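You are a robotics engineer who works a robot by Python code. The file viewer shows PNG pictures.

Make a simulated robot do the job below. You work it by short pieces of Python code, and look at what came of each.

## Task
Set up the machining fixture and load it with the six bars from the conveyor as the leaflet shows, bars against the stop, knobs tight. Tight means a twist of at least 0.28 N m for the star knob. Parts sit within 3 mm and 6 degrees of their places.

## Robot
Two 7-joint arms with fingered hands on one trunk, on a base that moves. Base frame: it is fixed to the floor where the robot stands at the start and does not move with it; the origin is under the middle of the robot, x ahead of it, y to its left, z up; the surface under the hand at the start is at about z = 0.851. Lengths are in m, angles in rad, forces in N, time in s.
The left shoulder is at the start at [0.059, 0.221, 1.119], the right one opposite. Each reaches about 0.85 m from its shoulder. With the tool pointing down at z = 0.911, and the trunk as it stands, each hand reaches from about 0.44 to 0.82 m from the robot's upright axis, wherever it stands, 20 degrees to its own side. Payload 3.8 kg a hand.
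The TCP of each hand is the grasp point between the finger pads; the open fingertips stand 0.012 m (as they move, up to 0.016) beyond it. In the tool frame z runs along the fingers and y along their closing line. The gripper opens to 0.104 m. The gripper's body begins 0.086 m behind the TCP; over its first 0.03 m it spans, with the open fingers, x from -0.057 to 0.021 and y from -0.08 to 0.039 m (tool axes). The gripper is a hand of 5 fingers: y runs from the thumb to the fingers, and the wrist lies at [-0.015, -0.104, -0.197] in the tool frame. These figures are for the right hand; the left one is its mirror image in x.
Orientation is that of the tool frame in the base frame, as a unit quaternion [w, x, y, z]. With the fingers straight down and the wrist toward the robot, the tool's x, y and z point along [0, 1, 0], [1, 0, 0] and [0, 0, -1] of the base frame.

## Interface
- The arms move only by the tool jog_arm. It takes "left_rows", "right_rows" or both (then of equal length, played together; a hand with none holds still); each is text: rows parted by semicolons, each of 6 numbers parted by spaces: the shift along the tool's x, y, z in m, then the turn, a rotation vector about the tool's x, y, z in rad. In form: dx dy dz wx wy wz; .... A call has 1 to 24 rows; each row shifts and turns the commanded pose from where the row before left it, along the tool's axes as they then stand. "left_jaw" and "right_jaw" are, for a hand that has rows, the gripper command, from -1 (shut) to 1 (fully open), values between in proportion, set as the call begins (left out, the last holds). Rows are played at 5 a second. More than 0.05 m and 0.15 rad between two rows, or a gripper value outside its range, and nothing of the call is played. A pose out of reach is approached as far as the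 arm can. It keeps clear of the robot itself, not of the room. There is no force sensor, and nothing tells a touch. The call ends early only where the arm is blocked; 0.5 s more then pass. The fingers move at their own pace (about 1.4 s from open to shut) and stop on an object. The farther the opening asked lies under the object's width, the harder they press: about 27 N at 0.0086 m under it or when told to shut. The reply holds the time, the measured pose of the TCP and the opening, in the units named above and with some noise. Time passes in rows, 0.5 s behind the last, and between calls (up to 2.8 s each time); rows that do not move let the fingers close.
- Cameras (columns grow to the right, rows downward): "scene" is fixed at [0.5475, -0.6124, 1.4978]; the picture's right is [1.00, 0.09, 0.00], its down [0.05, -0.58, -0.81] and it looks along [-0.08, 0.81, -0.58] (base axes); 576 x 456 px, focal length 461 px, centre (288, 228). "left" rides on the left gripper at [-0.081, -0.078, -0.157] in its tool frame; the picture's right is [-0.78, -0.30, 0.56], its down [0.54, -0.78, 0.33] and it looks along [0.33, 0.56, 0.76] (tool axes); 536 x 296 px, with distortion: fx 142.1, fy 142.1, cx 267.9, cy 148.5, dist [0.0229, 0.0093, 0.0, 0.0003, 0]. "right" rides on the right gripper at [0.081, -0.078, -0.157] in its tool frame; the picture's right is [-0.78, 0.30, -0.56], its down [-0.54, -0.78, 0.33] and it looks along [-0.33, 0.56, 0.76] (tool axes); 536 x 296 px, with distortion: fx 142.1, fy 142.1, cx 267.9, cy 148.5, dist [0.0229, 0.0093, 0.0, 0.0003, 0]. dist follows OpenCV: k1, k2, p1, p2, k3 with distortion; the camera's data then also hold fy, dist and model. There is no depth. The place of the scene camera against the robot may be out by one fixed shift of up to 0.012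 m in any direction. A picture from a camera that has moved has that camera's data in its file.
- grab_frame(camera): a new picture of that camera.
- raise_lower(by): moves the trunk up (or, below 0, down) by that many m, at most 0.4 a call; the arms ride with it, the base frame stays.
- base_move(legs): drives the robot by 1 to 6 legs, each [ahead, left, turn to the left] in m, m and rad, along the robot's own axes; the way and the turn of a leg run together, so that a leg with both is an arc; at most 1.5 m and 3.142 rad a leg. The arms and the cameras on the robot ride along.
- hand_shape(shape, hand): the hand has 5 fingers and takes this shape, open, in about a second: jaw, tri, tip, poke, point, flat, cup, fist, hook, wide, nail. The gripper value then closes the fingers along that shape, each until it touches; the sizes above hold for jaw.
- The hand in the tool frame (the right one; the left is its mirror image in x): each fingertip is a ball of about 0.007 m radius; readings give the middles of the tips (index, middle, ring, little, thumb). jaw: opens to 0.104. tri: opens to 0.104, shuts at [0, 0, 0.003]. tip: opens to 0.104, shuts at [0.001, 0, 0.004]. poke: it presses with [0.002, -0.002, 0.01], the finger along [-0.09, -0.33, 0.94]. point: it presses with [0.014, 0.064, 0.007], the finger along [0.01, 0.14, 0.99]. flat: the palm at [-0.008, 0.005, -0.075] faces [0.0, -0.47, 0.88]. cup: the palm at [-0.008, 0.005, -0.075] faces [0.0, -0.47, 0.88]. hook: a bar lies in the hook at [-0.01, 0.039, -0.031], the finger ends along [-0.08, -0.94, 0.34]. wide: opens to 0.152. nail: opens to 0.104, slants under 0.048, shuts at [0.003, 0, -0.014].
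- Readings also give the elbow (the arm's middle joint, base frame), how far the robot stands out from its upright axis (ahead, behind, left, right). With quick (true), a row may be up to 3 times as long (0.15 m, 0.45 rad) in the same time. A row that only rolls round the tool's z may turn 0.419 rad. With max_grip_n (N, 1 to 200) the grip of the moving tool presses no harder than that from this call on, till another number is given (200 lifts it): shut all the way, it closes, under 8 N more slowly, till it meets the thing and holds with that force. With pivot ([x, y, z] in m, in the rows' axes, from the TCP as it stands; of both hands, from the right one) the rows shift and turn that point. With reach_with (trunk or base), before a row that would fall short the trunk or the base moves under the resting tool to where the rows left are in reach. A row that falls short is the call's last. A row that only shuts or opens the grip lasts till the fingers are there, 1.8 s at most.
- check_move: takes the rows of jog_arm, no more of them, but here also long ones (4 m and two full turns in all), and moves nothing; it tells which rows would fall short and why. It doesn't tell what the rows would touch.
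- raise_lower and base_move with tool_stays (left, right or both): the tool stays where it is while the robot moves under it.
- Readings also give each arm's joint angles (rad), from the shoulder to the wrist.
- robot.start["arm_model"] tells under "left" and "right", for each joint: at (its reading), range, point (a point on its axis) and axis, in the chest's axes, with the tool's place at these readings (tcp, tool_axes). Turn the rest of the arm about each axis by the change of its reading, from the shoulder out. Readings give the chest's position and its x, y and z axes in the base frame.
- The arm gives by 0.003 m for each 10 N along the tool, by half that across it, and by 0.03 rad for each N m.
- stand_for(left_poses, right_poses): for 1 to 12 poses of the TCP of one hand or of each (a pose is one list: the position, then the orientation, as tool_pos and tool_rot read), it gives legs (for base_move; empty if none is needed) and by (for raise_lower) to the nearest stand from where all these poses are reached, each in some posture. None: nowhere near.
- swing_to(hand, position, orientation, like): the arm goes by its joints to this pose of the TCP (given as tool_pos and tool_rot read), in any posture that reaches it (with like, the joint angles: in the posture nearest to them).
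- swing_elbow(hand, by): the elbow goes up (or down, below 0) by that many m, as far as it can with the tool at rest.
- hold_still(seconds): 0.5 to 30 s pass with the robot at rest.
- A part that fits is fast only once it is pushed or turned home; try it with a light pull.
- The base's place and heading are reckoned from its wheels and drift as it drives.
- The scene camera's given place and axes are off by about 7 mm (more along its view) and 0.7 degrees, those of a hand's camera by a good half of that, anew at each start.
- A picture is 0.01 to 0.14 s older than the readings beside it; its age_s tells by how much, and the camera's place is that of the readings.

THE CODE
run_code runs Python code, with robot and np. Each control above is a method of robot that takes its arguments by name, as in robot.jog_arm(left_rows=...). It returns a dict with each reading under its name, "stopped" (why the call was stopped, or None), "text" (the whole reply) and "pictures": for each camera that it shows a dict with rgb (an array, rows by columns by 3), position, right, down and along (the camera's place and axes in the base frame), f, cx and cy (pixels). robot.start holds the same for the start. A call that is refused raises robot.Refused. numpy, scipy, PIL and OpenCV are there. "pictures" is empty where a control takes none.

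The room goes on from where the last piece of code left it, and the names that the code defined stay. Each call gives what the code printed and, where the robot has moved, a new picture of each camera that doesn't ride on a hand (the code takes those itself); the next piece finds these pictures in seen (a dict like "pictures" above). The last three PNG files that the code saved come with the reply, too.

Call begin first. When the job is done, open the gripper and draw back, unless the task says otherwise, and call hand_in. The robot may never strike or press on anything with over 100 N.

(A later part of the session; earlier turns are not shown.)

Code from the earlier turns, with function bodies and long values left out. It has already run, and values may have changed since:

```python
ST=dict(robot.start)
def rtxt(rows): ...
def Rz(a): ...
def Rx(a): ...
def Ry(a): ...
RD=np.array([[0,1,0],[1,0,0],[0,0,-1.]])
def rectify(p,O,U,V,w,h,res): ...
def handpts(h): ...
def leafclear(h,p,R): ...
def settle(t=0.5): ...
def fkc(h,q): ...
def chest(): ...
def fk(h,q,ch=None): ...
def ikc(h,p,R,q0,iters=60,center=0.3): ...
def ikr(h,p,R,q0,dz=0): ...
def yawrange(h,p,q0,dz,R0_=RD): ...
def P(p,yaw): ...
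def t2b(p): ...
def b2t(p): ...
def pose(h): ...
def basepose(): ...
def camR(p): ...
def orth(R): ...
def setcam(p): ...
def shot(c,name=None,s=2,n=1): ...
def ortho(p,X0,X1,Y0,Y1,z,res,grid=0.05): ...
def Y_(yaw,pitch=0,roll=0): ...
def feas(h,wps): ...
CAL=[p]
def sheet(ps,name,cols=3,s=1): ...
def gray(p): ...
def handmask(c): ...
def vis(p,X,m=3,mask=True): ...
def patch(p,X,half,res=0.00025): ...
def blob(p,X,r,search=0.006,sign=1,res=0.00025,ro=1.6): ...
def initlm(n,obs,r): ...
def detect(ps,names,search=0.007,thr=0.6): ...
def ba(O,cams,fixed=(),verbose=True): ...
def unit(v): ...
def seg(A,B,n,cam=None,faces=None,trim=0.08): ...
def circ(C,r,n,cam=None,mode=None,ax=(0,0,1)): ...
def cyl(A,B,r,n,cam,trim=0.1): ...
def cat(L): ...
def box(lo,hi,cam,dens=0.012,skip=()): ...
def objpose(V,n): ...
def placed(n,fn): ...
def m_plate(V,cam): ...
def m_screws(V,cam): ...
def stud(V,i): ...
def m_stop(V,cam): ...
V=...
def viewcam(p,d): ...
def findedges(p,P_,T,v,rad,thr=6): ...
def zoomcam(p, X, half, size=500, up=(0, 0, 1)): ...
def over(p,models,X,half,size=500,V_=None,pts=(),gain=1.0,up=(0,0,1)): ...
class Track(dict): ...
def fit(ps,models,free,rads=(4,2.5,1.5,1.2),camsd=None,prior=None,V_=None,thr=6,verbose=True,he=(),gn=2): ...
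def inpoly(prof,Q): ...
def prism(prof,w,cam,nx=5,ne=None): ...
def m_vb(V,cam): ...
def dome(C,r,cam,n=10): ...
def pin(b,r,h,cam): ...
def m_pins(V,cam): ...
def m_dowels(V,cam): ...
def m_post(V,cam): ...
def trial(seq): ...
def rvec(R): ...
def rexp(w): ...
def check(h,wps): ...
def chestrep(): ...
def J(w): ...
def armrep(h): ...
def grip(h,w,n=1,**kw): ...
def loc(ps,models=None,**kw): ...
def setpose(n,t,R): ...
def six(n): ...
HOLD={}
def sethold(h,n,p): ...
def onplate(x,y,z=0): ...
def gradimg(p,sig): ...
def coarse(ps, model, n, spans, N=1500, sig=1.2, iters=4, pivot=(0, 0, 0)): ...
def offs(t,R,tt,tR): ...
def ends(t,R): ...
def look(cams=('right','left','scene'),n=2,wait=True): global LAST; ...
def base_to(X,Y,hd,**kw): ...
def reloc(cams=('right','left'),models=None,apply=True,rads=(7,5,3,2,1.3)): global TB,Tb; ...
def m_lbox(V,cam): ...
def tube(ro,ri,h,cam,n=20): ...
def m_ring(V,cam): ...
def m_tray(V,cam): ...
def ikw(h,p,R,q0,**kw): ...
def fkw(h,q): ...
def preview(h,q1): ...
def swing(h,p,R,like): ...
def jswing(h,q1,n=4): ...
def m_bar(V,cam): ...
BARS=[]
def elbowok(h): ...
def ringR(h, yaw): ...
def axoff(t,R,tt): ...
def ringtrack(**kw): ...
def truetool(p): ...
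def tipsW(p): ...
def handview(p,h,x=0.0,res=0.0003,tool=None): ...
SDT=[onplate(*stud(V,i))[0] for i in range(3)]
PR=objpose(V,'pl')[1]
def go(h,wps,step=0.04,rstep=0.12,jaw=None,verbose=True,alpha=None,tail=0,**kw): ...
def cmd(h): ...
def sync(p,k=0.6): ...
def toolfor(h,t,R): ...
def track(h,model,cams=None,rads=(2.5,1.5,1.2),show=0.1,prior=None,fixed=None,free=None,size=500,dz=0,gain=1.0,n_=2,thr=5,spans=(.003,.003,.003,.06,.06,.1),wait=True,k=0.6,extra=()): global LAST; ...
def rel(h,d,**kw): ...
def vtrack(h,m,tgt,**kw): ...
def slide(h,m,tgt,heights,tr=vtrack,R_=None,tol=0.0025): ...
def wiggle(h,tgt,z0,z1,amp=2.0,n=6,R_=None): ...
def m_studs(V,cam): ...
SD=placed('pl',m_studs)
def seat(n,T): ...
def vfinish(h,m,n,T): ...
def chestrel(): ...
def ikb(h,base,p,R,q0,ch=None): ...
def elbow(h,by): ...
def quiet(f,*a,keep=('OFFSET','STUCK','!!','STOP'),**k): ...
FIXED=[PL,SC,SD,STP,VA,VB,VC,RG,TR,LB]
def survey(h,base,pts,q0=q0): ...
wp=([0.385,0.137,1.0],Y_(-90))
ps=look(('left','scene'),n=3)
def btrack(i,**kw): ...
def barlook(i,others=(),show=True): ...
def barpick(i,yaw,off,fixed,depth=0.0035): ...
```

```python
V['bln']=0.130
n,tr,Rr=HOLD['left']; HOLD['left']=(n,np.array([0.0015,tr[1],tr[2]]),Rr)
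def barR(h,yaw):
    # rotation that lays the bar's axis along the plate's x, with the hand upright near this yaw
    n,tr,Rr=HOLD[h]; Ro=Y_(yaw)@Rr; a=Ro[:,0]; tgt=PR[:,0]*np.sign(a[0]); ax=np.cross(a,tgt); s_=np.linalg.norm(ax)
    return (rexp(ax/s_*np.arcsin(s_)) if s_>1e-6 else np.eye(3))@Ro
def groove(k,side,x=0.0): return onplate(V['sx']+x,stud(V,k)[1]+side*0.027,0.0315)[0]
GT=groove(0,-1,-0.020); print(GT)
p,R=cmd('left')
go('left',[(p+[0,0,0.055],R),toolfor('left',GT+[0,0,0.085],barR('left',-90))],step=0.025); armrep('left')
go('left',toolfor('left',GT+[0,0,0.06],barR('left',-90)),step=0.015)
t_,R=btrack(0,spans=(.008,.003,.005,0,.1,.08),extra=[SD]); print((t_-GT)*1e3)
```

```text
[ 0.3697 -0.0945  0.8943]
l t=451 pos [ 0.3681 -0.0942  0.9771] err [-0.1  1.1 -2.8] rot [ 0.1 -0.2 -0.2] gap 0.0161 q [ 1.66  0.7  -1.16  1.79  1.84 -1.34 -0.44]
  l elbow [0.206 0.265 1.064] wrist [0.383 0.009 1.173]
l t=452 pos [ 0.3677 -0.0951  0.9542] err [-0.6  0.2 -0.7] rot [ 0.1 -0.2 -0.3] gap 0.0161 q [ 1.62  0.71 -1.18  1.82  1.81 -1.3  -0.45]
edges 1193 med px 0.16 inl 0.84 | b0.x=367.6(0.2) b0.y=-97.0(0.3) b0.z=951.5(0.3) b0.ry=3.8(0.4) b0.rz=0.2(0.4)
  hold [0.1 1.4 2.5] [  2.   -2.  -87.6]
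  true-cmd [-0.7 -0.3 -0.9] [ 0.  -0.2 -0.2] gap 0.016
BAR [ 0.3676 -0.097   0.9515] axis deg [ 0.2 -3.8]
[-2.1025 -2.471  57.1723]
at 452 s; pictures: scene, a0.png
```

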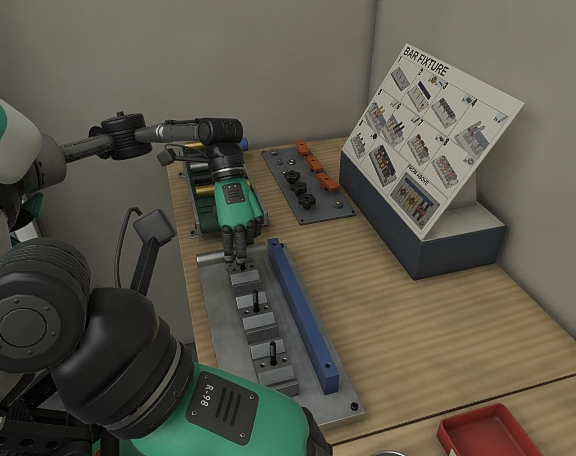

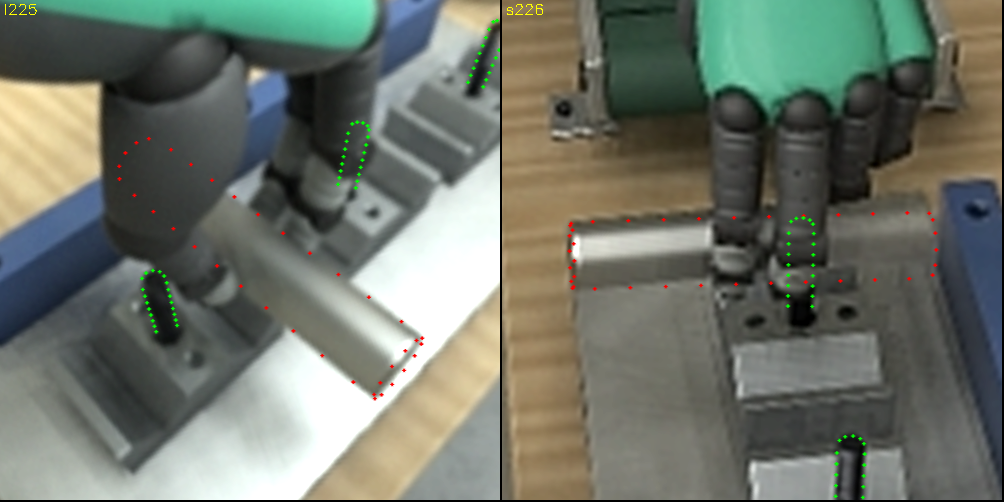

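```python
HOLD['left']=('b0',np.array([0.0003,0.0,0.001]),RD.T@Rz(87.5))
BP={'b%d.ry'%i:0.012 for i in range(6)}
go('left',toolfor('left',GT+[0,0,0.022],barR('left',-90)),step=0.012)
t_,R=btrack(0,spans=(.003,.003,.003,0,.02,.04),extra=[SD],prior=BP); print((t_-GT)*1e3)
p,Rc=toolfor('left',GT+[0,0,0.010],barR('left',-90)); p[2]=0.9040; print(p)
go('left',(p,Y_(np.degrees(np.arctan2(Rc[1,1],Rc[0,1])))),step=0.004)
t_,R=btrack(0,spans=(.003,.003,.003,0,.02,.04),extra=[SD],prior=BP); print((t_-GT)*1e3,truetool(LAST[0])[0])
```

```text
l t=454 pos [ 0.3691 -0.0953  0.9179] err [-0.3 -0.8  0.6] rot [ 0.2  0.3 -0.2] gap 0.0159 q [ 1.56  0.74 -1.22  1.84  1.76 -1.24 -0.49]
edges 1176 med px 0.16 inl 0.83 | b0.x=369.2(0.2) b0.y=-97.8(0.3) b0.z=912.5(0.3) b0.ry=0.4(0.3) b0.rz=0.0(0.4)
  hold [0.8 3.  4.6] [  0.   -0.1 -87.8]
  true-cmd [-1.1 -0.4 -0.2] [ 0.2  0.3 -0.1] gap 0.0159
BAR [ 0.3692 -0.0978  0.9125] axis deg [ 0.  -0.4]
[-0.5147 -3.2686 18.2381]
[ 0.3688 -0.0916  0.904 ]
l t=455 pos [ 0.3691 -0.0905  0.9039] err [ 0.4  1.1 -0.1] rot [ 0.1 -0.   0.1] gap 0.0159 q [ 1.54  0.75 -1.22  1.85  1.74 -1.22 -0.51]
edges 1161 med px 0.16 inl 0.82 | b0.x=367.2(0.2) b0.y=-94.3(0.3) b0.z=900.7(0.3) b0.ry=-1.0(0.4) b0.rz=-0.8(0.4)
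  hold [-1.9  3.1  4.2] [ -0.8   0.7 -87.1]
  true-cmd [0.2 0.4 0.9] [ 0.1 -0.1  0.2] gap 0.0159
BAR [ 0.3672 -0.0943  0.9007] axis deg [-0.8  1. ]
[-2.5004  0.2245  6.3749] [ 0.369  -0.0912  0.9049]
at 456 s; pictures: scene, a0.png
```

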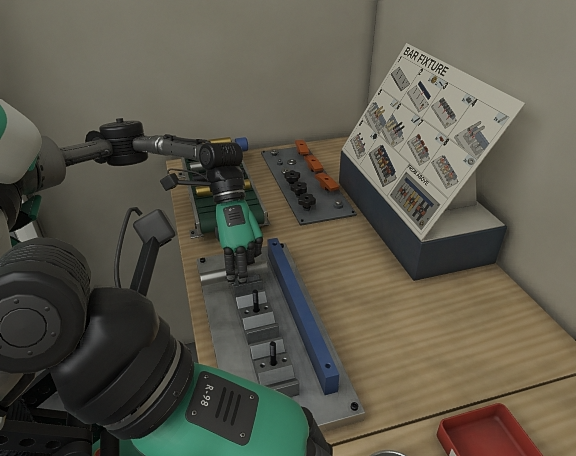

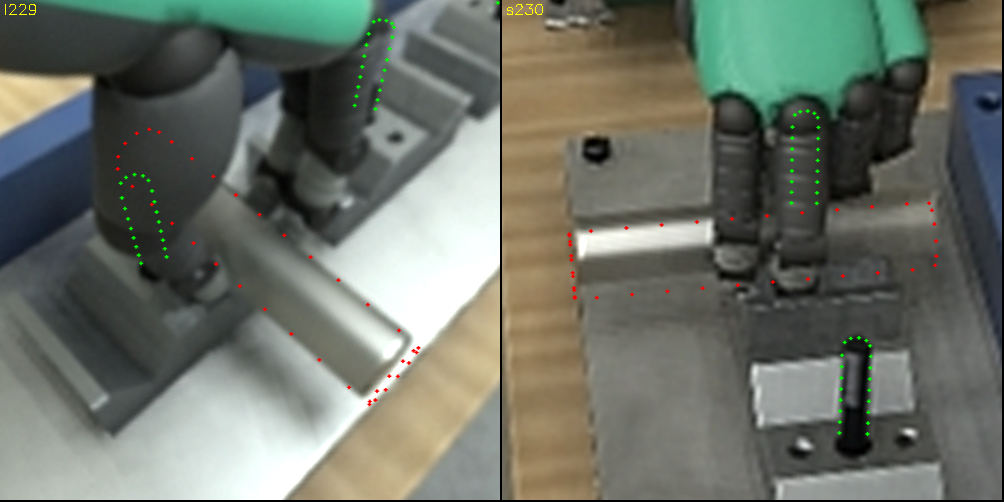

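```python
rel('left',[0.001,-0.002,-0.0005],step=0.002)
grip('left',0.024); grip('left',0.031); rel('left',[0,0,0.06],step=0.015)
def barseat(i,T,spans=(.006,.001,.001,0,0,0.0),show=True,cams=('left','scene')):
    n='b%d'%i; ps=look(cams,n=3); fit(ps,FIXED,[],rads=(3,1.5),camsd=(0.0015,0.002),thr=4,verbose=False); sync(ps[0],0.7)
    setpose(n,T,PR); coarse(ps,BARS[i],n,spans,N=300)
    fit(ps,[BARS[i]],[n+k for k in('.x','.y','.z','.ry','.rz')],rads=(2,1.5,1.2),thr=4,prior={n+'.ry':0.02,n+'.rz':0.02}); t=objpose(V,n)[0]
    print('BAR',i,'off',((t-T)*1e3).round(1),'gap to stop mm %.1f'%(1e3*(stopface(t[1])-t[0]-V['bln']/2)))
    if show: sheet([over(p,[BARS[i]],t,0.09,gain=1.3) for p in ps],'a0.png',cols=len(ps))
def stopface(y): return V['st.x']-V['stw']/2-(y-V['st.y'])*V['st.rz']
barseat(0,GT)
```

```text
l t=457 pos [ 0.3708 -0.0921  0.9037] err [ 0.9  1.2 -0.3] rot [ 0.1  0.  -0. ] gap 0.0159 q [ 1.54  0.74 -1.23  1.84  1.74 -1.22 -0.51]
 grip 0.0279 [[-0.0087, 0.0186, 0.0035], [0.0092, 0.0201, 0.0039], [0.025, -0.0051, -0.0655], [0.0378, -0.0048, -0.0696], [0.0013, -0.0223, 0.002]]
 grip 0.0299 [[-0.0094, 0.0216, 0.0041], [0.0089, 0.0234, 0.0038], [0.0255, -0.0062, -0.0603], [0.0362, -0.0078, -0.0645], [-0.0001, -0.0233, 0.0035]]
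l t=460 pos [ 0.3704 -0.0923  0.962 ] err [ 0.5  1.1 -2. ] rot [ 0.1  0.  -0. ] gap 0.0313 q [ 1.63  0.72 -1.17  1.81  1.82 -1.31 -0.47]
  true-cmd [ 0.7  0.9 -1.9] [ 0.  -0.2  0.1] gap 0.0313
edges 57 med px 0.21 inl 0.86 | b0.x=367.9(0.2) b0.y=-96.4(0.2) b0.z=891.2(0.3) b0.ry=-1.8(0.4) b0.rz=0.9(0.3)
BAR 0 off [-1.8 -1.8 -3.1] gap to stop mm 22.6
at 461 s; pictures: scene, a0.png
```

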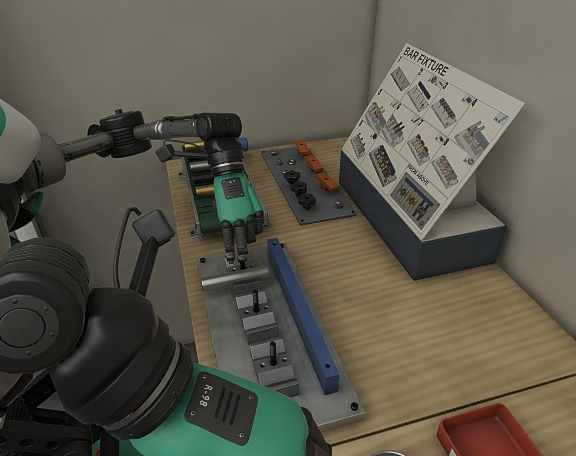

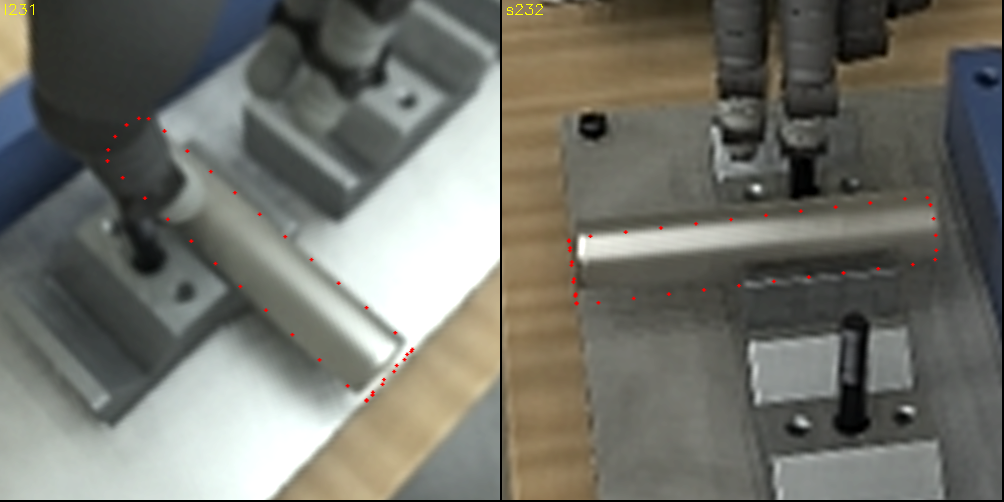

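```python
def barpush(k,side,x0=0.302,over_=0.003):
    T=groove(k,side); xe=stopface(T[1])-V['bln']
    A=np.array([x0-0.017-0.008,T[1]+0.006,0.8985]); B=np.array([xe-0.0165+over_,T[1]+0.006,0.8985])
    p,R=cmd('left'); hi=max(p[2],0.96)
    wps=[(np.r_[p[:2],hi],Y_(-90)),(np.r_[A[:2],hi],Y_(-90)),(A,Y_(-90))]
    assert feas('left',wps+[(B,Y_(-90))])
    go('left',wps,step=0.02,jaw=J(0.002)); 
    ps=look(('left',)); fit(ps,FIXED,[],rads=(3,1.5),camsd=(0.0015,0.002),thr=4,verbose=False); sync(ps[0],0.8)
    go('left',(B,Y_(-90)),step=0.003,alpha=0); print(ST['left_fingertips'])
    ps=look(('left','scene')); fit(ps,FIXED,[],rads=(3,1.5),camsd=(0.0015,0.002),thr=4,verbose=False); print('PUSH true-cmd',((truetool(ps[0])[0]-B)*1e3).round(1))
    sheet([over(p,[],T,0.1,gain=1.3) for p in ps],'a1.png',cols=2)
    go('left',[(B+[-0.012,0,0],Y_(-90)),(B+[-0.012,0,0.075],Y_(-90))],step=0.015,alpha=0)
barpush(0,-1)
go('left',([0.40,-0.12,0.99],Y_(-90)),jaw=J(0.036))
barseat(0,groove(0,-1),spans=(.003,.001,.001,0,0,0))
```

```text
l t=463 pos [ 0.2764 -0.089   0.8997] err [-0.6 -0.4  1.2] rot [-0.2  0.3 -0.4] gap 0.0002 q [ 1.5   0.92 -1.23  2.2   1.72 -1.15 -0.36]
  true-cmd [-0.5  0.1  0.9] [-0.2  0.2 -0. ] gap 0.0002
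l t=466 pos [ 0.3122 -0.0892  0.8988] err [ 0.2 -0.6  0.3] rot [0.4 0.2 0. ] gap 0.0002 q [ 1.5   0.85 -1.23  2.06  1.73 -1.18 -0.43]
[[-0.0083, 0.0027, 0.0035], [0.0089, 0.0003, 0.0021], [0.0249, -0.004, -0.0663], [0.0371, -0.0054, -0.0706], [-0.0011, -0.0003, 0.0006]]
PUSH true-cmd [-0.1 -0.9  0.3]
l t=468 pos [ 0.3005 -0.0913  0.9738] err [ 0.5 -2.7  0.3] rot [ 0.2 -0.3  0.2] gap 0.0002 q [ 1.64  0.83 -1.14  2.07  1.84 -1.29 -0.34]
l t=470 pos [ 0.4019 -0.1221  0.9879] err [ 1.9 -2.1 -2.1] rot [ 0.2 -0.   0. ] gap 0.0344 q [ 1.71  0.55 -1.18  1.6   1.83 -1.37 -0.53]
  true-cmd [ 0.8 -1.4 -1.1] [-0.  -0.4  0.1] gap 0.0342
edges 57 med px 0.16 inl 0.74 | b0.x=390.9(0.2) b0.y=-95.6(0.2) b0.z=889.3(0.4) b0.ry=-0.1(0.5) b0.rz=1.0(0.3)
BAR 0 off [ 1.2 -1.  -5. ] gap to stop mm -0.4
at 470 s; pictures: scene, a1.png, a0.png
```

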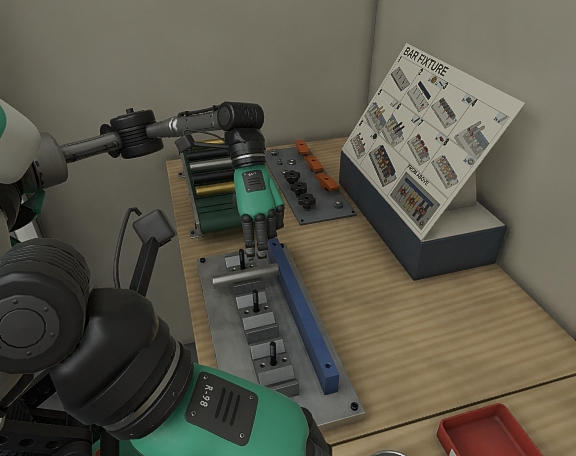

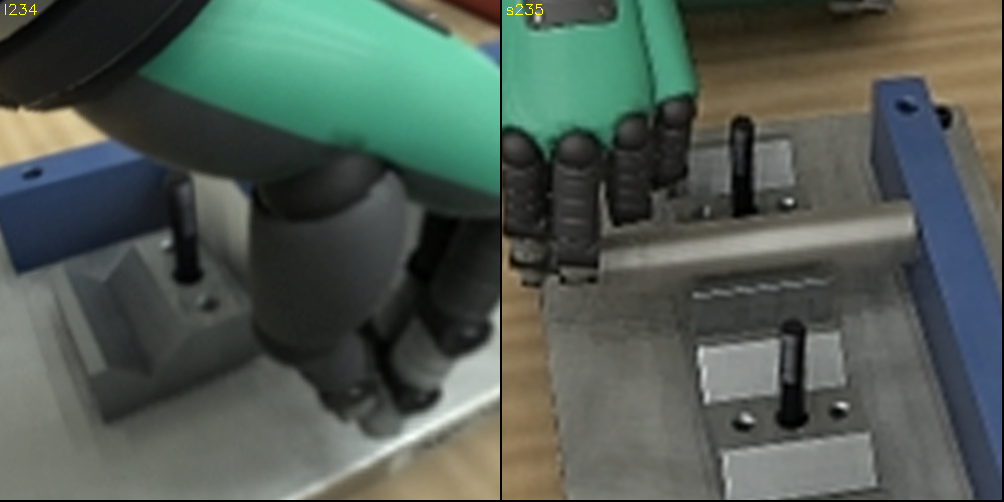

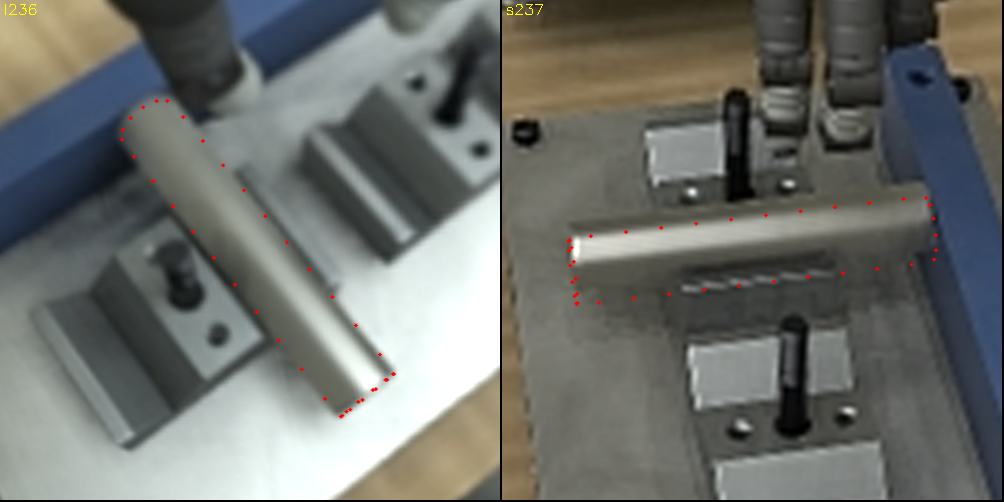

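```python
setpose('b0',groove(0,-1,0.001),PR)
def barlook(i,others=(),show=True):
    n='b%d'%i; ps=look(('left','scene'),n=3); V[n+'.z']=0.923; V[n+'.rx']=V[n+'.ry']=0
    fit(ps,FIXED+[BARS[j] for j in others]+[BARS[i]],[n+k for k in('.x','.y','.rz')]+['b%d.y'%j for j in others],rads=(3,2,1.5,1.2),camsd=(0.001,0.002),thr=4); sync(ps[0],0.8)
    if show: sheet([over(p,[BARS[i]],objpose(V,n)[0],0.09,pts=tipsW(ps[0]),gain=1.5) for p in ps],'a1.png',cols=2)
wps=[([0.40,0.1,1.01],Y_(-90)),([0.398,0.329,1.0],Y_(-90)),([0.398,0.329,0.975],Y_(-90))]
assert feas('left',wps+[([0.398,0.329,0.923],Y_(-90))])
for wp in wps: go('left',wp,step=0.035); armrep('left')
barlook(3,(2,4))
```

```text
l t=472 pos [0.4005 0.1004 1.0119] err [0.5 0.4 1.9] rot [0.2 0.1 0. ] gap 0.0342 q [ 1.64  1.   -1.01  1.58  2.03 -1.63 -0.9 ]
  l elbow [0.142 0.329 1.074] wrist [0.415 0.204 1.209]
l t=474 pos [0.3966 0.3298 1.0014] err [-1.4  0.8  1.4] rot [ 0.1 -0.   0. ] gap 0.0342 q [ 1.67  1.12 -0.98  1.02  1.96 -1.98 -1.47]
  l elbow [0.114 0.349 1.085] wrist [0.411 0.434 1.198]
l t=475 pos [0.3947 0.3303 0.9759] err [-3.3  1.3  0.9] rot [0.2 0.1 0. ] gap 0.0342 q [ 1.6   1.15 -0.98  1.06  1.97 -1.93 -1.5 ]
  l elbow [0.105 0.353 1.076] wrist [0.41  0.432 1.173]
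edges 1506 med px 0.17 inl 0.79 | b3.x=401.1(0.2) b3.y=330.0(0.4) b3.rz=-0.5(0.4) b2.y=265.2(0.5) b4.y=394.4(0.4)
  true-cmd [-1.9  1.1  1.4] [0.3 0.1 0.2] gap 0.0342
at 475 s; pictures: scene, a1.png
```

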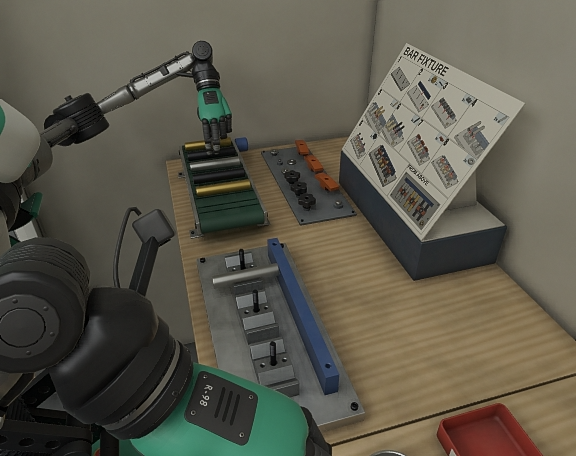

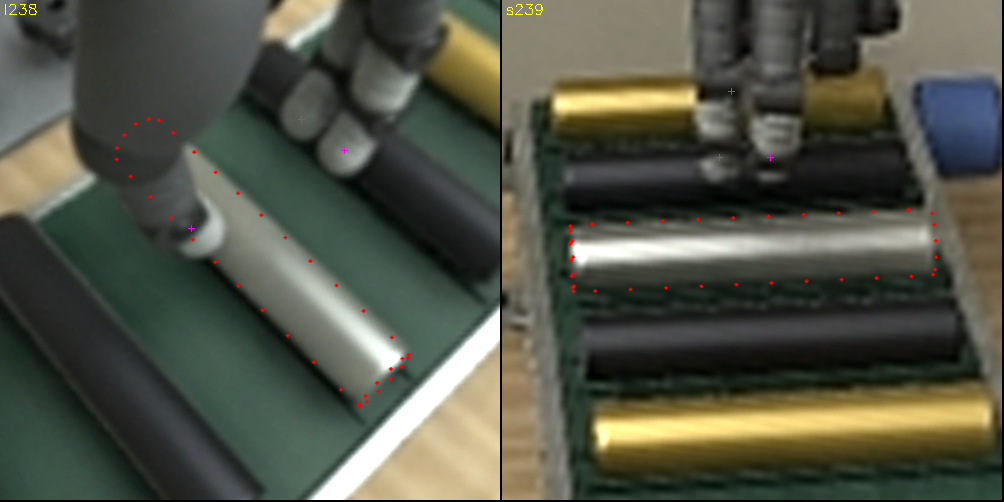

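```python
def barpick(i,yaw,off,depth=0.0035):
    n='b%d'%i; b,bR=objpose(V,n); b[2]=0.923
    G=b+[off,0,0.004-depth]
    go('left',[(G+[0,0,0.025],Y_(yaw)),(G,Y_(yaw))],step=0.01,jaw=J(0.036))
    grip('left',0.0,n=1); grip('left',0.0,n=3)
    t,R=cmd('left'); tr=R.T@(b-t); HOLD['left']=(n,np.array([tr[0],-0.001,0.001]),R.T@Rz(0))
    rel('left',[0,0,0.008],step=0.003,tail=3); g1=ST['left_finger_gap']; settle(1.0); print('GRIP gap',g1,ST['left_finger_gap'],ST['left_fingertips'])
    assert ST['left_finger_gap']>0.013
    rel('left',[0,0,0.055],step=0.015); assert ST['left_finger_gap']>0.013
def bshow(i,name='a0.png',cams=('left','scene')):
    n,tr,Rr=HOLD['left']; ps=look(cams); fit(ps,FIXED,[],rads=(3,1.5),camsd=(0.0015,0.002),thr=4,verbose=False); sync(ps[0],0.7)
    t,R=truetool(ps[0]); setpose(n,t+R@tr,R@Rr); print('HELD at',(t+R@tr),'tool',t)
    sheet([over(p,[BARS[i],SD],t,0.09,gain=1.3) for p in ps],name,cols=len(ps))
barpick(3,-90,-0.004)
GT=groove(0,1,-0.0215)
go('left',[([0.385,0.1,0.995],Y_(-90)),toolfor('left',GT+[0,0,0.09],barR('left',-90))],step=0.03)
go('left',toolfor('left',GT+[0,0,0.06],barR('left',-90)),step=0.015); bshow(3); print(GT)
```

```text
l t=477 pos [0.3984 0.3283 0.924 ] err [ 1.2 -1.7  0.5] rot [-0.3  0.3  0. ] gap 0.0342 q [ 1.51  1.18 -1.03  1.08  2.01 -1.82 -1.57]
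 grip 0.02 [[-0.0086, 0.0153, 0.0033], [0.0086, 0.0161, 0.0025], [0.0245, -0.0064, -0.058], [0.0354, -0.0085, -0.0638], [0.0004, -0.0187, 0.0018]]
 grip 0.0167 [[-0.0109, 0.015, 0.0039], [0.0082, 0.0152, 0.0026], [0.0253, -0.0068, -0.0625], [0.0359, -0.0075, -0.0692], [0.0001, -0.0184, 0.0031]]
l t=480 pos [0.3987 0.3291 0.9289] err [ 1.5 -1.  -2.6] rot [-0.3  0.3 -0.2] gap 0.0168 q [ 1.52  1.17 -1.03  1.08  2.   -1.84 -1.56]
GRIP gap 0.0168 0.0168 [[-0.0073, 0.0142, 0.0044], [0.0091, 0.0156, 0.0042], [0.0244, -0.0056, -0.0649], [0.0364, -0.0046, -0.07], [0.0008, -0.0189, 0.0015]]
l t=482 pos [0.3985 0.3276 0.9862] err [ 1.4 -2.4 -0.3] rot [-0.3  0.3 -0.3] gap 0.0168 q [ 1.63  1.13 -0.98  1.03  1.96 -1.96 -1.49]
l t=485 pos [ 0.3652 -0.0412  0.9864] err [0.8 0.3 1.1] rot [-0.1  0.2 -0.1] gap 0.0168 q [ 1.62  0.83 -1.09  1.82  1.92 -1.41 -0.58]
l t=486 pos [ 0.3644 -0.0425  0.957 ] err [ 0.1 -1.   1.7] rot [-0.3  0.3 -0.1] gap 0.0167 q [ 1.58  0.86 -1.13  1.85  1.89 -1.35 -0.6 ]
  true-cmd [-0.1 -1.4  0.8] [-0.3  0.2  0. ] gap 0.0167
HELD at [ 0.3683 -0.0419  0.9551] tool [ 0.3643 -0.0429  0.9561]
[ 0.3684 -0.0405  0.8943]
at 487 s; pictures: scene, a0.png
```

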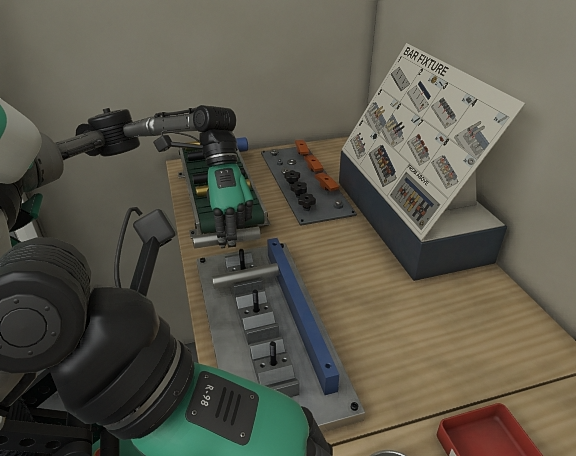

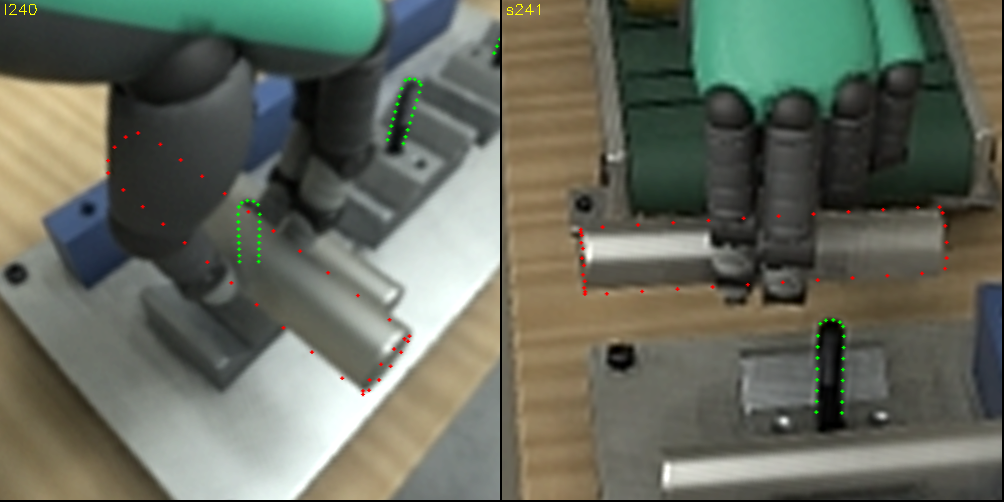

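```python
def barlay(i,k,side,yaw=-90):
    n,tr,Rr=HOLD['left']; GT=groove(k,side,-0.0215 if side>0 else -0.019)
    lean=5 if side>0 else 0
    Ro=Rx(-lean)@barR('left',yaw); zc=0.9045 if side>0 else 0.903
    def tp(z): return toolfor('left',np.r_[GT[:2],z],Ro)
    go('left',tp(0.925),step=0.01); bshow(i,'a1.png')
    go('left',tp(zc),step=0.005); bshow(i,'a1.png'); print(ST['left_fingertips'])
    return GT
def barrelease(i,GT):
    grip('left',0.024); grip('left',0.031); rel('left',[0,0,0.06],step=0.015)
    n='b%d'%i; ps=look(('left','scene'),n=3); fit(ps,FIXED,[],rads=(3,1.5),camsd=(0.0015,0.002),thr=4,verbose=False); sync(ps[0],0.7)
    setpose(n,GT,PR); sheet([over(p,[BARS[i]],GT,0.09,gain=1.3) for p in ps],'a0.png',cols=2)
n,tr,Rr=HOLD['left']; HOLD['left']=(n,tr+[0,0.001,0],RD.T@Rz(87.5))
print((Rx(-5)@Y_(-90))[:,2])
GT=barlay(3,0,1)
```

```text
[ 0.     -0.0872 -0.9962]
l t=488 pos [ 0.3637 -0.0398  0.9264] err [-0.7  0.8  0.4] rot [ 0.1 -0.3 -0.3] gap 0.0156 q [ 1.47  0.93 -1.11  1.91  1.89 -1.22 -0.65]
  true-cmd [-0.9  0.9 -0.3] [-0.  -0.4 -0.3] gap 0.0156
HELD at [ 0.3675 -0.0396  0.9247] tool [ 0.3635 -0.0397  0.9257]
l t=490 pos [ 0.365  -0.0405  0.9053] err [ 0.7  0.2 -0.2] rot [0.2 0.3 0.2] gap 0.0153 q [ 1.44  0.93 -1.13  1.9   1.86 -1.2  -0.66]
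  true-cmd [ 1.9 -0.6  1.1] [0.2 0.3 0.2] gap 0.0157
HELD at [ 0.3702 -0.0411  0.9056] tool [ 0.3663 -0.0412  0.9066]
[[-0.0075, 0.015, 0.0038], [0.0078, 0.0141, 0.0034], [0.0244, -0.0056, -0.0649], [0.0364, -0.0046, -0.07], [-0.003, -0.0194, 0.0033]]
at 490 s; pictures: scene, a1.png
```

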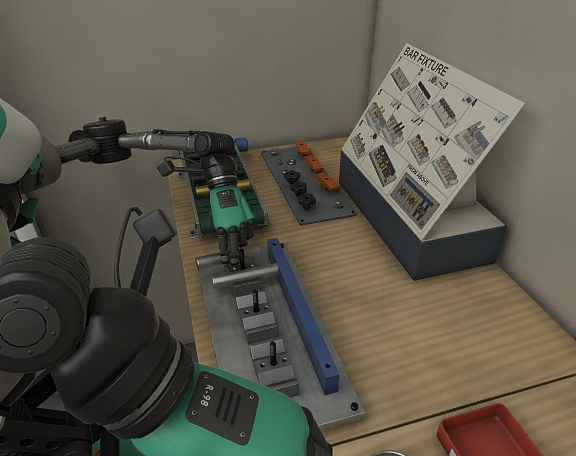

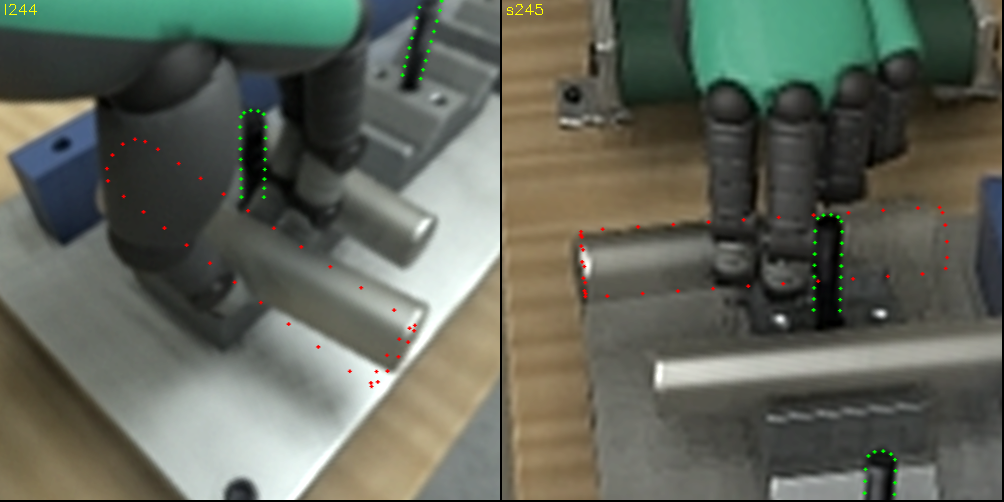

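```python
def bfit(i,name='a1.png',spans=(.003,.002,0.001,0,0.02,.15)):
    n,tr,Rr=HOLD['left']; ps=look(('left','scene')); fit(ps,FIXED,[],rads=(3,1.5),camsd=(0.0015,0.002),thr=4,verbose=False); sync(ps[0],0.7)
    t,R=truetool(ps[0]); setpose(n,t+R@tr,R@Rr); coarse(ps[:1],BARS[i],n,spans,N=600,sig=1.0)
    fit(ps[:1],[BARS[i]],[n+k for k in('.x','.y','.rz')],rads=(1.5,1.2),thr=4,prior={n+'.y':0.001,n+'.x':0.002},verbose=False); sethold('left',n,ps[0]); tb,Rb=objpose(V,n)
    print('HELD at',tb,'axis',np.degrees(Rb[1:,0]*np.sign(Rb[0,0])).round(1),'tool',t)
    sheet([over(p,[BARS[i],SD],t,0.09,gain=1.3) for p in ps],name,cols=2)
bfit(3,'a0.png')
tb,Rb=objpose(V,'b3'); a=np.degrees(Rb[1,0]); p,R=cmd('left')
go('left',(np.array([0.3655,GT[1],p[2]]),Rz(-a)@R),rstep=0.04); bfit(3)
```

```text
true-cmd [ 0.1 -0.1  0.4] [0.1 0.1 0.1] gap 0.0152
  hold [ 1.9 -0.2  1.7] [ -0.6   0.5 -94.1]
HELD at [ 0.3677 -0.041   0.9049] axis [ 6.6 -0.2] tool [ 0.3658 -0.0411  0.9066]
l t=492 pos [ 0.3662 -0.0399  0.9076] err [0.7 0.6 1.1] rot [-0.1  0.2 -0.1] gap 0.0147 q [ 1.46  0.89 -1.14  1.84  1.93 -1.26 -0.79]
  true-cmd [-0.7 -0.7  0.9] [-0.1  0.1  0. ] gap 0.0147
  hold [ 0.9 -1.9  0.8] [ -1.7   1.7 -95.3]
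HELD at [ 0.3658 -0.0394  0.9064] axis [1.4 1.1] tool [ 0.3648 -0.0412  0.9074]
at 492 s; pictures: scene, a0.png, a1.png
```

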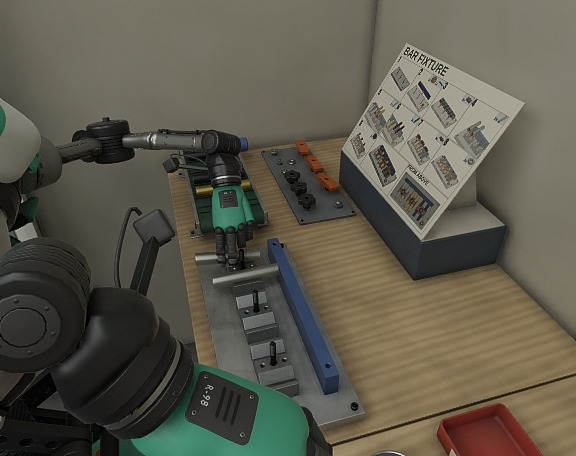

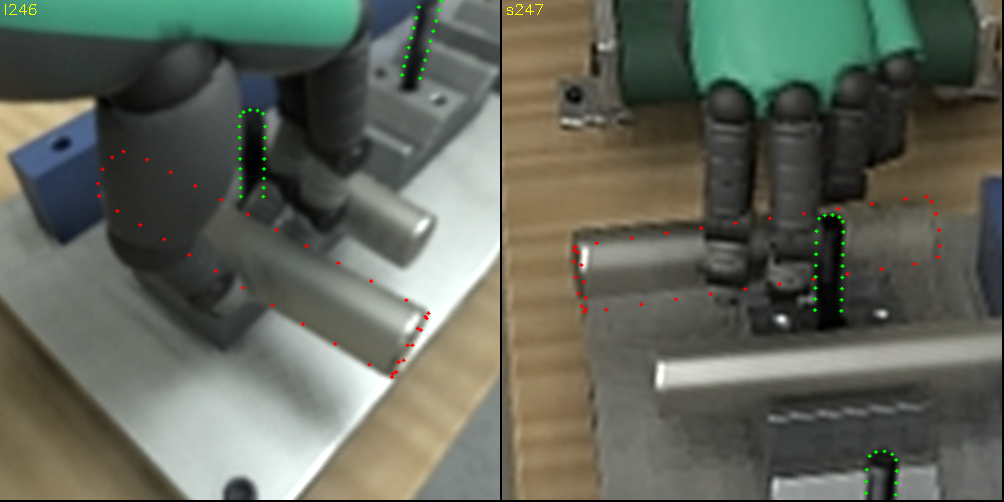

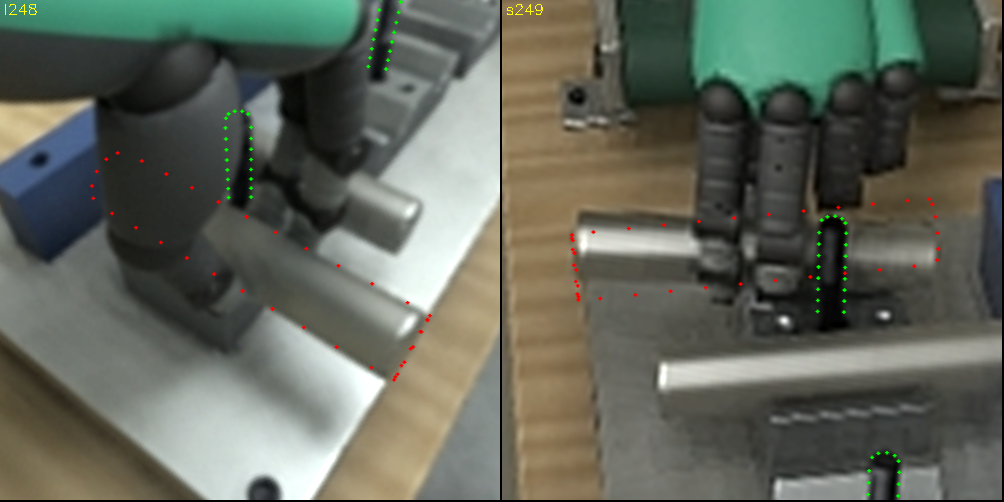

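```python
rel('left',[0.002,0,-0.002],step=0.002)
barrelease(3,GT)
```

```text
l t=493 pos [ 0.3672 -0.0423  0.9055] err [ 0.2 -1.3  0.4] rot [-0.2  0.  -0.2] gap 0.0147 q [ 1.45  0.89 -1.14  1.83  1.92 -1.25 -0.79]
 grip 0.0247 [[-0.0115, 0.0195, 0.0041], [0.0084, 0.0187, 0.0044], [0.0249, -0.0046, -0.0663], [0.0364, -0.0046, -0.07], [-0.0007, -0.0229, 0.0027]]
 grip 0.0306 [[-0.0086, 0.0225, 0.0042], [0.0089, 0.0227, 0.0037], [0.0253, -0.0093, -0.0527], [0.0365, -0.0081, -0.0622], [0.0011, -0.0227, 0.0023]]
l t=496 pos [ 0.3669 -0.0404  0.9654] err [-0.1  0.6  0.3] rot [-0.3 -0.1 -0.4] gap 0.0306 q [ 1.54  0.86 -1.08  1.81  1.98 -1.36 -0.73]
  true-cmd [-0.5  1.  -0.6] [-0.2 -0.2 -0.2] gap 0.0306
at 497 s; pictures: scene, a0.png
```

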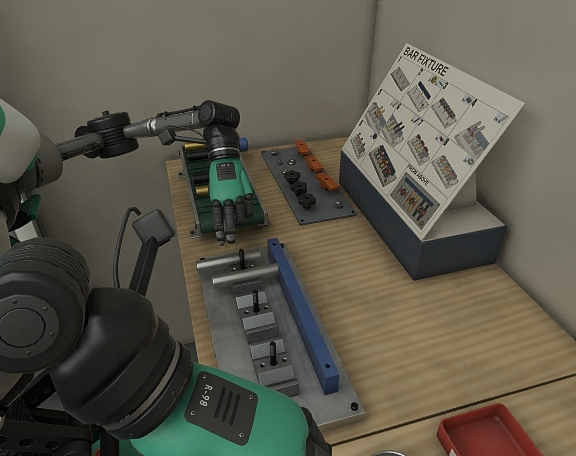

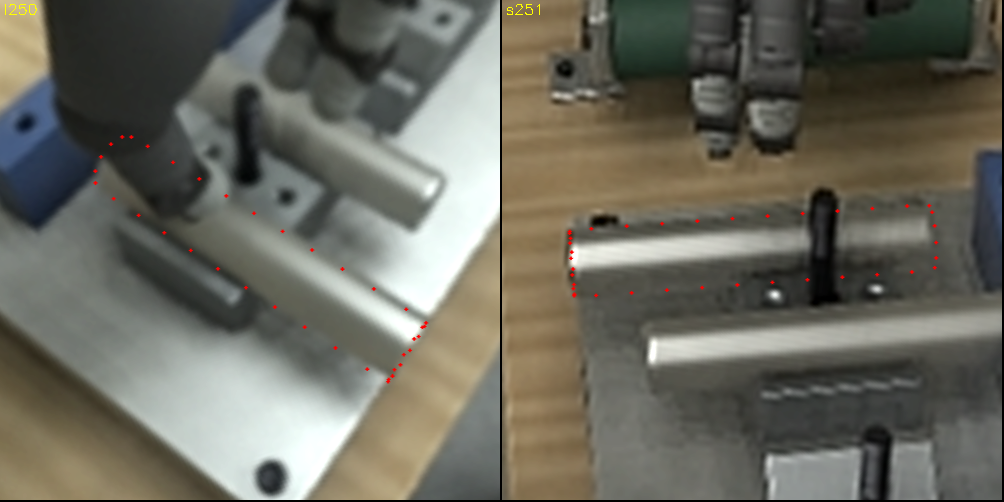

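```python
def barcheck(i,k,side,name='a0.png'):
    T=groove(k,side); n='b%d'%i
    go('left',([0.41,T[1]-0.03,0.99],Y_(-90)),jaw=J(0.036),verbose=False)
    ps=look(('left','scene'),n=3); fit(ps,FIXED,[],rads=(3,1.5),camsd=(0.0015,0.002),thr=4,verbose=False); sync(ps[0],0.7)
    setpose(n,T+[0.001,0,0],PR); fit(ps,[BARS[i]],[n+'.x'],rads=(2.5,1.5,1.2),thr=4,verbose=False); t=objpose(V,n)[0]
    print('GAP to stop mm %.1f'%(1e3*(stopface(t[1])-t[0]-V['bln']/2)))
    sheet([over(p,[BARS[i]],t,0.09,gain=1.3) for p in ps],name,cols=2)
quiet(barpush,0,1,x0=0.299,keep=('PUSH','!!','STOP','NOT')); barcheck(3,0,1)
wps=[([0.40,0.1,1.0],Y_(-90)),([0.398,0.202,0.98],Y_(-90))]
go('left',wps,step=0.035); barlook(1,(2,))
```

```text
PUSH true-cmd [-0.2  1.4 -0.3]
  true-cmd [-2.1  1.8 -1.8] [-0.  -0.3  0.2] gap 0.0349
GAP to stop mm -0.3
l t=511 pos [0.3996 0.2028 0.9821] err [1.6 0.8 2.1] rot [ 0.1 -0.2 -0.2] gap 0.0349 q [ 1.56  1.14 -0.98  1.45  2.05 -1.72 -1.17]
edges 1400 med px 0.18 inl 0.80 | b1.x=401.0(0.2) b1.y=200.8(0.3) b1.rz=-1.1(0.4) b2.y=264.7(0.4)
  true-cmd [ 1.4 -0.4  1.8] [ 0.3  0.  -0. ] gap 0.0349
at 511 s; pictures: scene, a0.png, a1.png
```

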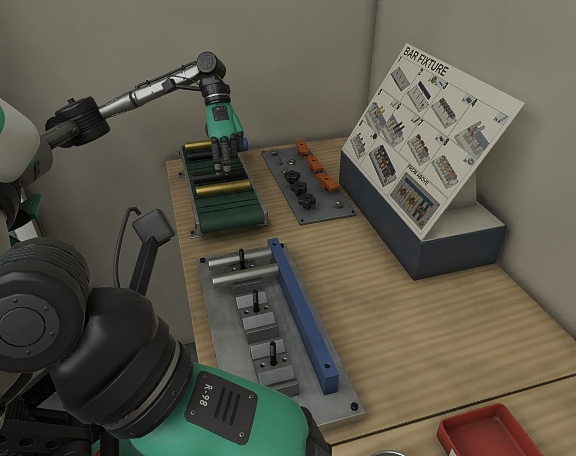

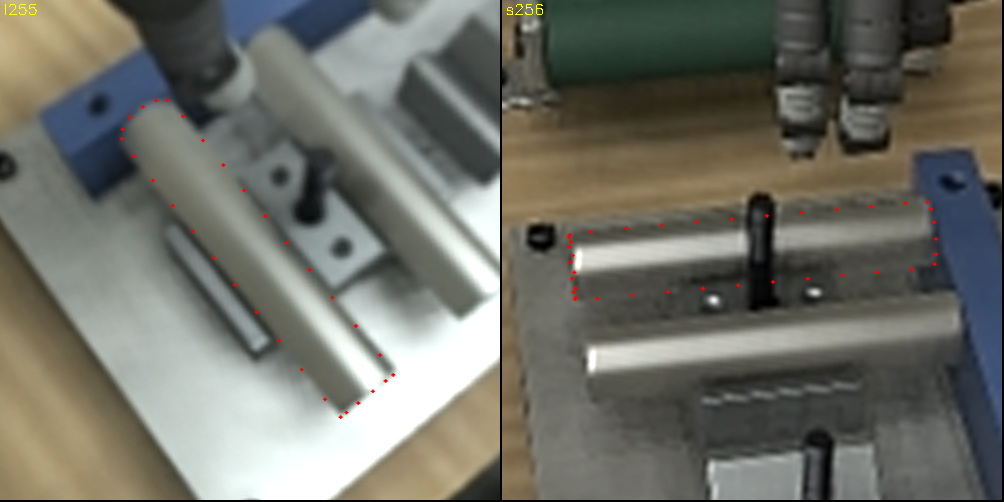

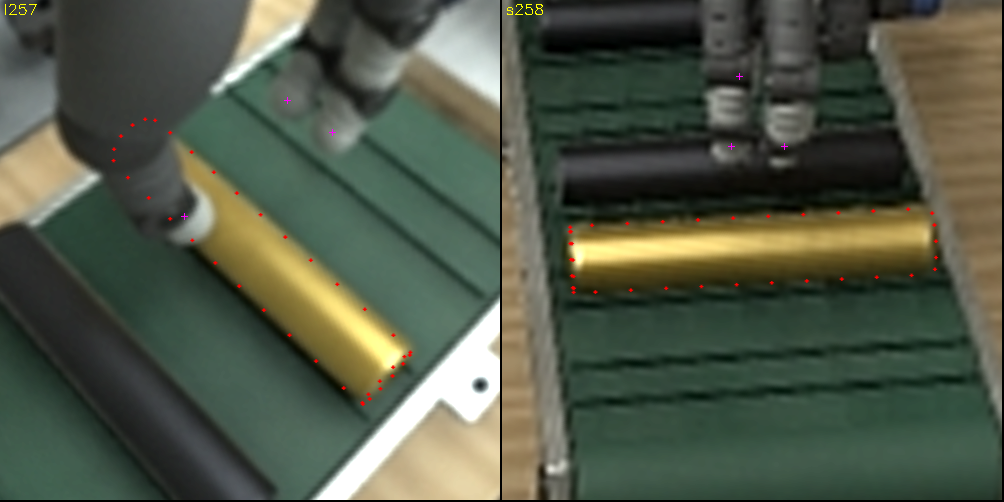

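```python
setpose('b3',groove(0,1,0.001),PR)
def bfit(i,name='a1.png',spans=(.003,.002,0.003,0,0.08,.1)):
    n,tr,Rr=HOLD['left']; ps=look(('left','scene')); fit(ps,FIXED,[],rads=(3,1.5),camsd=(0.0015,0.002),thr=4,verbose=False); sync(ps[0],0.7)
    t,R=truetool(ps[0]); setpose(n,t+R@tr,Rz(0)); V[n+'.rz']=float(np.arctan((R@Rr)[1,0]/(R@Rr)[0,0])); V[n+'.ry']=float(-np.arctan((R@Rr)[2,0]/(R@Rr)[0,0]))
    coarse(ps,BARS[i],n,spans,N=800,sig=1.0)
    fit(ps,[BARS[i]],[n+k for k in('.x','.y','.z','.ry','.rz')],rads=(1.5,1.2),thr=4,prior={n+'.y':0.002,n+'.z':0.002,n+'.x':0.002},verbose=False); sethold('left',n,ps[0]); tb,Rb=objpose(V,n)
    print('HELD at',tb,'axis yaw,up',np.degrees(Rb[1:,0]*np.sign(Rb[0,0])).round(1),'tool',t)
    sheet([over(p,[BARS[i],SD],t,0.09,gain=1.3) for p in ps],name,cols=2)
def barlay(i,k,side):
    GT=groove(k,side,-0.0205 if side>0 else -0.019); lean=5 if side>0 else 0; zc=0.9045 if side>0 else 0.903
    def tp(z):
        n,tr,Rr=HOLD['left']; a=Y_(-90)@Rr[:,0]; yw=-90-np.clip(np.degrees(np.arctan(a[1]/a[0])),-6,6); Rt=Rx(-lean)@Y_(yw)
        p=np.r_[GT[:2],z]-Rt@tr; p[2]=z+0.001; p[0]=min(p[0],SDT[k][0]-(0.0235 if side>0 else 0.018)); return p,Rt
    go('left',tp(0.955),step=0.015); bfit(i)
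    go('left',tp(0.92),step=0.012); bfit(i)
    go('left',tp(zc),step=0.005); bfit(i); print(ST['left_fingertips'],GT)
    return GT
barpick(1,-90,-0.001)
go('left',[([0.385,0.1,0.995],Y_(-90)),([0.37,-0.2,0.99],Y_(-90))],step=0.03)
GT=barlay(1,1,-1)
```

```text
l t=513 pos [0.4015 0.2019 0.9221] err [ 1.5  1.1 -1.4] rot [-0.2 -0.1 -0.1] gap 0.0353 q [ 1.46  1.18 -1.05  1.48  2.05 -1.59 -1.25]
 grip 0.0176 [[-0.0087, 0.0163, 0.0035], [0.0088, 0.0171, 0.0032], [0.0251, -0.0059, -0.0646], [0.0367, -0.0065, -0.0693], [0.0, -0.0155, 0.0028]]
 grip 0.0176 [[-0.0085, 0.0172, 0.0033], [0.0088, 0.0171, 0.0032], [0.0252, -0.0044, -0.0644], [0.0365, -0.0059, -0.0696], [0.0, -0.0155, 0.0028]]
l t=517 pos [0.4016 0.2018 0.9307] err [ 1.5  1.  -0.8] rot [-0.3  0.1 -0.1] gap 0.0176 q [ 1.47  1.18 -1.04  1.48  2.06 -1.61 -1.24]
GRIP gap 0.0176 0.0176 [[-0.0091, 0.0168, 0.0046], [0.0088, 0.0171, 0.0032], [0.0252, -0.0044, -0.0644], [0.0365, -0.0059, -0.0696], [0.0, -0.0155, 0.0028]]
l t=519 pos [0.4007 0.2042 0.9854] err [ 0.7  3.4 -1.1] rot [-0.3  0.1 -0.1] gap 0.0176 q [ 1.57  1.14 -0.98  1.43  2.06 -1.73 -1.17]
l t=523 pos [ 0.3682 -0.1992  0.9907] err [-1.8  0.8  0.7] rot [-0.1  0.  -0.2] gap 0.0169 q [ 1.73  0.4  -1.22  1.63  1.76 -1.3  -0.35]
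l t=524 pos [ 0.3694 -0.2166  0.9557] err [ 0.1 -1.  -0.3] rot [-0.1  0.1 -0.1] gap 0.0165 q [ 1.7   0.37 -1.27  1.62  1.72 -1.23 -0.36]
  true-cmd [0.4 0.8 0.8] [-0.3  0.1 -0.2] gap 0.0166
  hold [-0.9  1.  -1.3] [  0.5  -0.  -87.6]
HELD at [ 0.3688 -0.2157  0.9581] axis yaw,up [-2.6 -0.5] tool [ 0.3697 -0.2148  0.9568]
l t=525 pos [ 0.3703 -0.2132  0.9208] err [-0.8  0.4 -0.2] rot [ 0.1  0.1 -0. ] gap 0.0166 q [ 1.64  0.39 -1.31  1.66  1.65 -1.17 -0.32]
  true-cmd [-0.9  0.2  0.6] [-0.1  0.1 -0.1] gap 0.0166
  hold [-0.8  0.3 -2. ] [ -0.4   0.6 -91.3]
HELD at [ 0.3695 -0.2137  0.9235] axis yaw,up [3.6 0.5] tool [ 0.3703 -0.2133  0.9216]
l t=527 pos [ 0.3705 -0.2139  0.9034] err [-0.5  0.4 -0.6] rot [0.  0.  0.3] gap 0.0165 q [ 1.6   0.39 -1.31  1.63  1.66 -1.17 -0.41]
  true-cmd [-0.9  1.5  0.2] [0.  0.  0.2] gap 0.0165
  hold [-0.5 -0.6 -4.5] [ -3.1   3.2 -91.4]
HELD at [ 0.3697 -0.2122  0.9088] axis yaw,up [0.3 4. ] tool [ 0.3702 -0.2128  0.9042]
[[-0.009, 0.0159, 0.003], [0.008, 0.0157, 0.0035], [0.0252, -0.0044, -0.0644], [0.0368, -0.0051, -0.0704], [-0.0006, -0.0168, 0.003]] [ 0.3703 -0.2146  0.8943]
at 528 s; pictures: scene, a1.png
```

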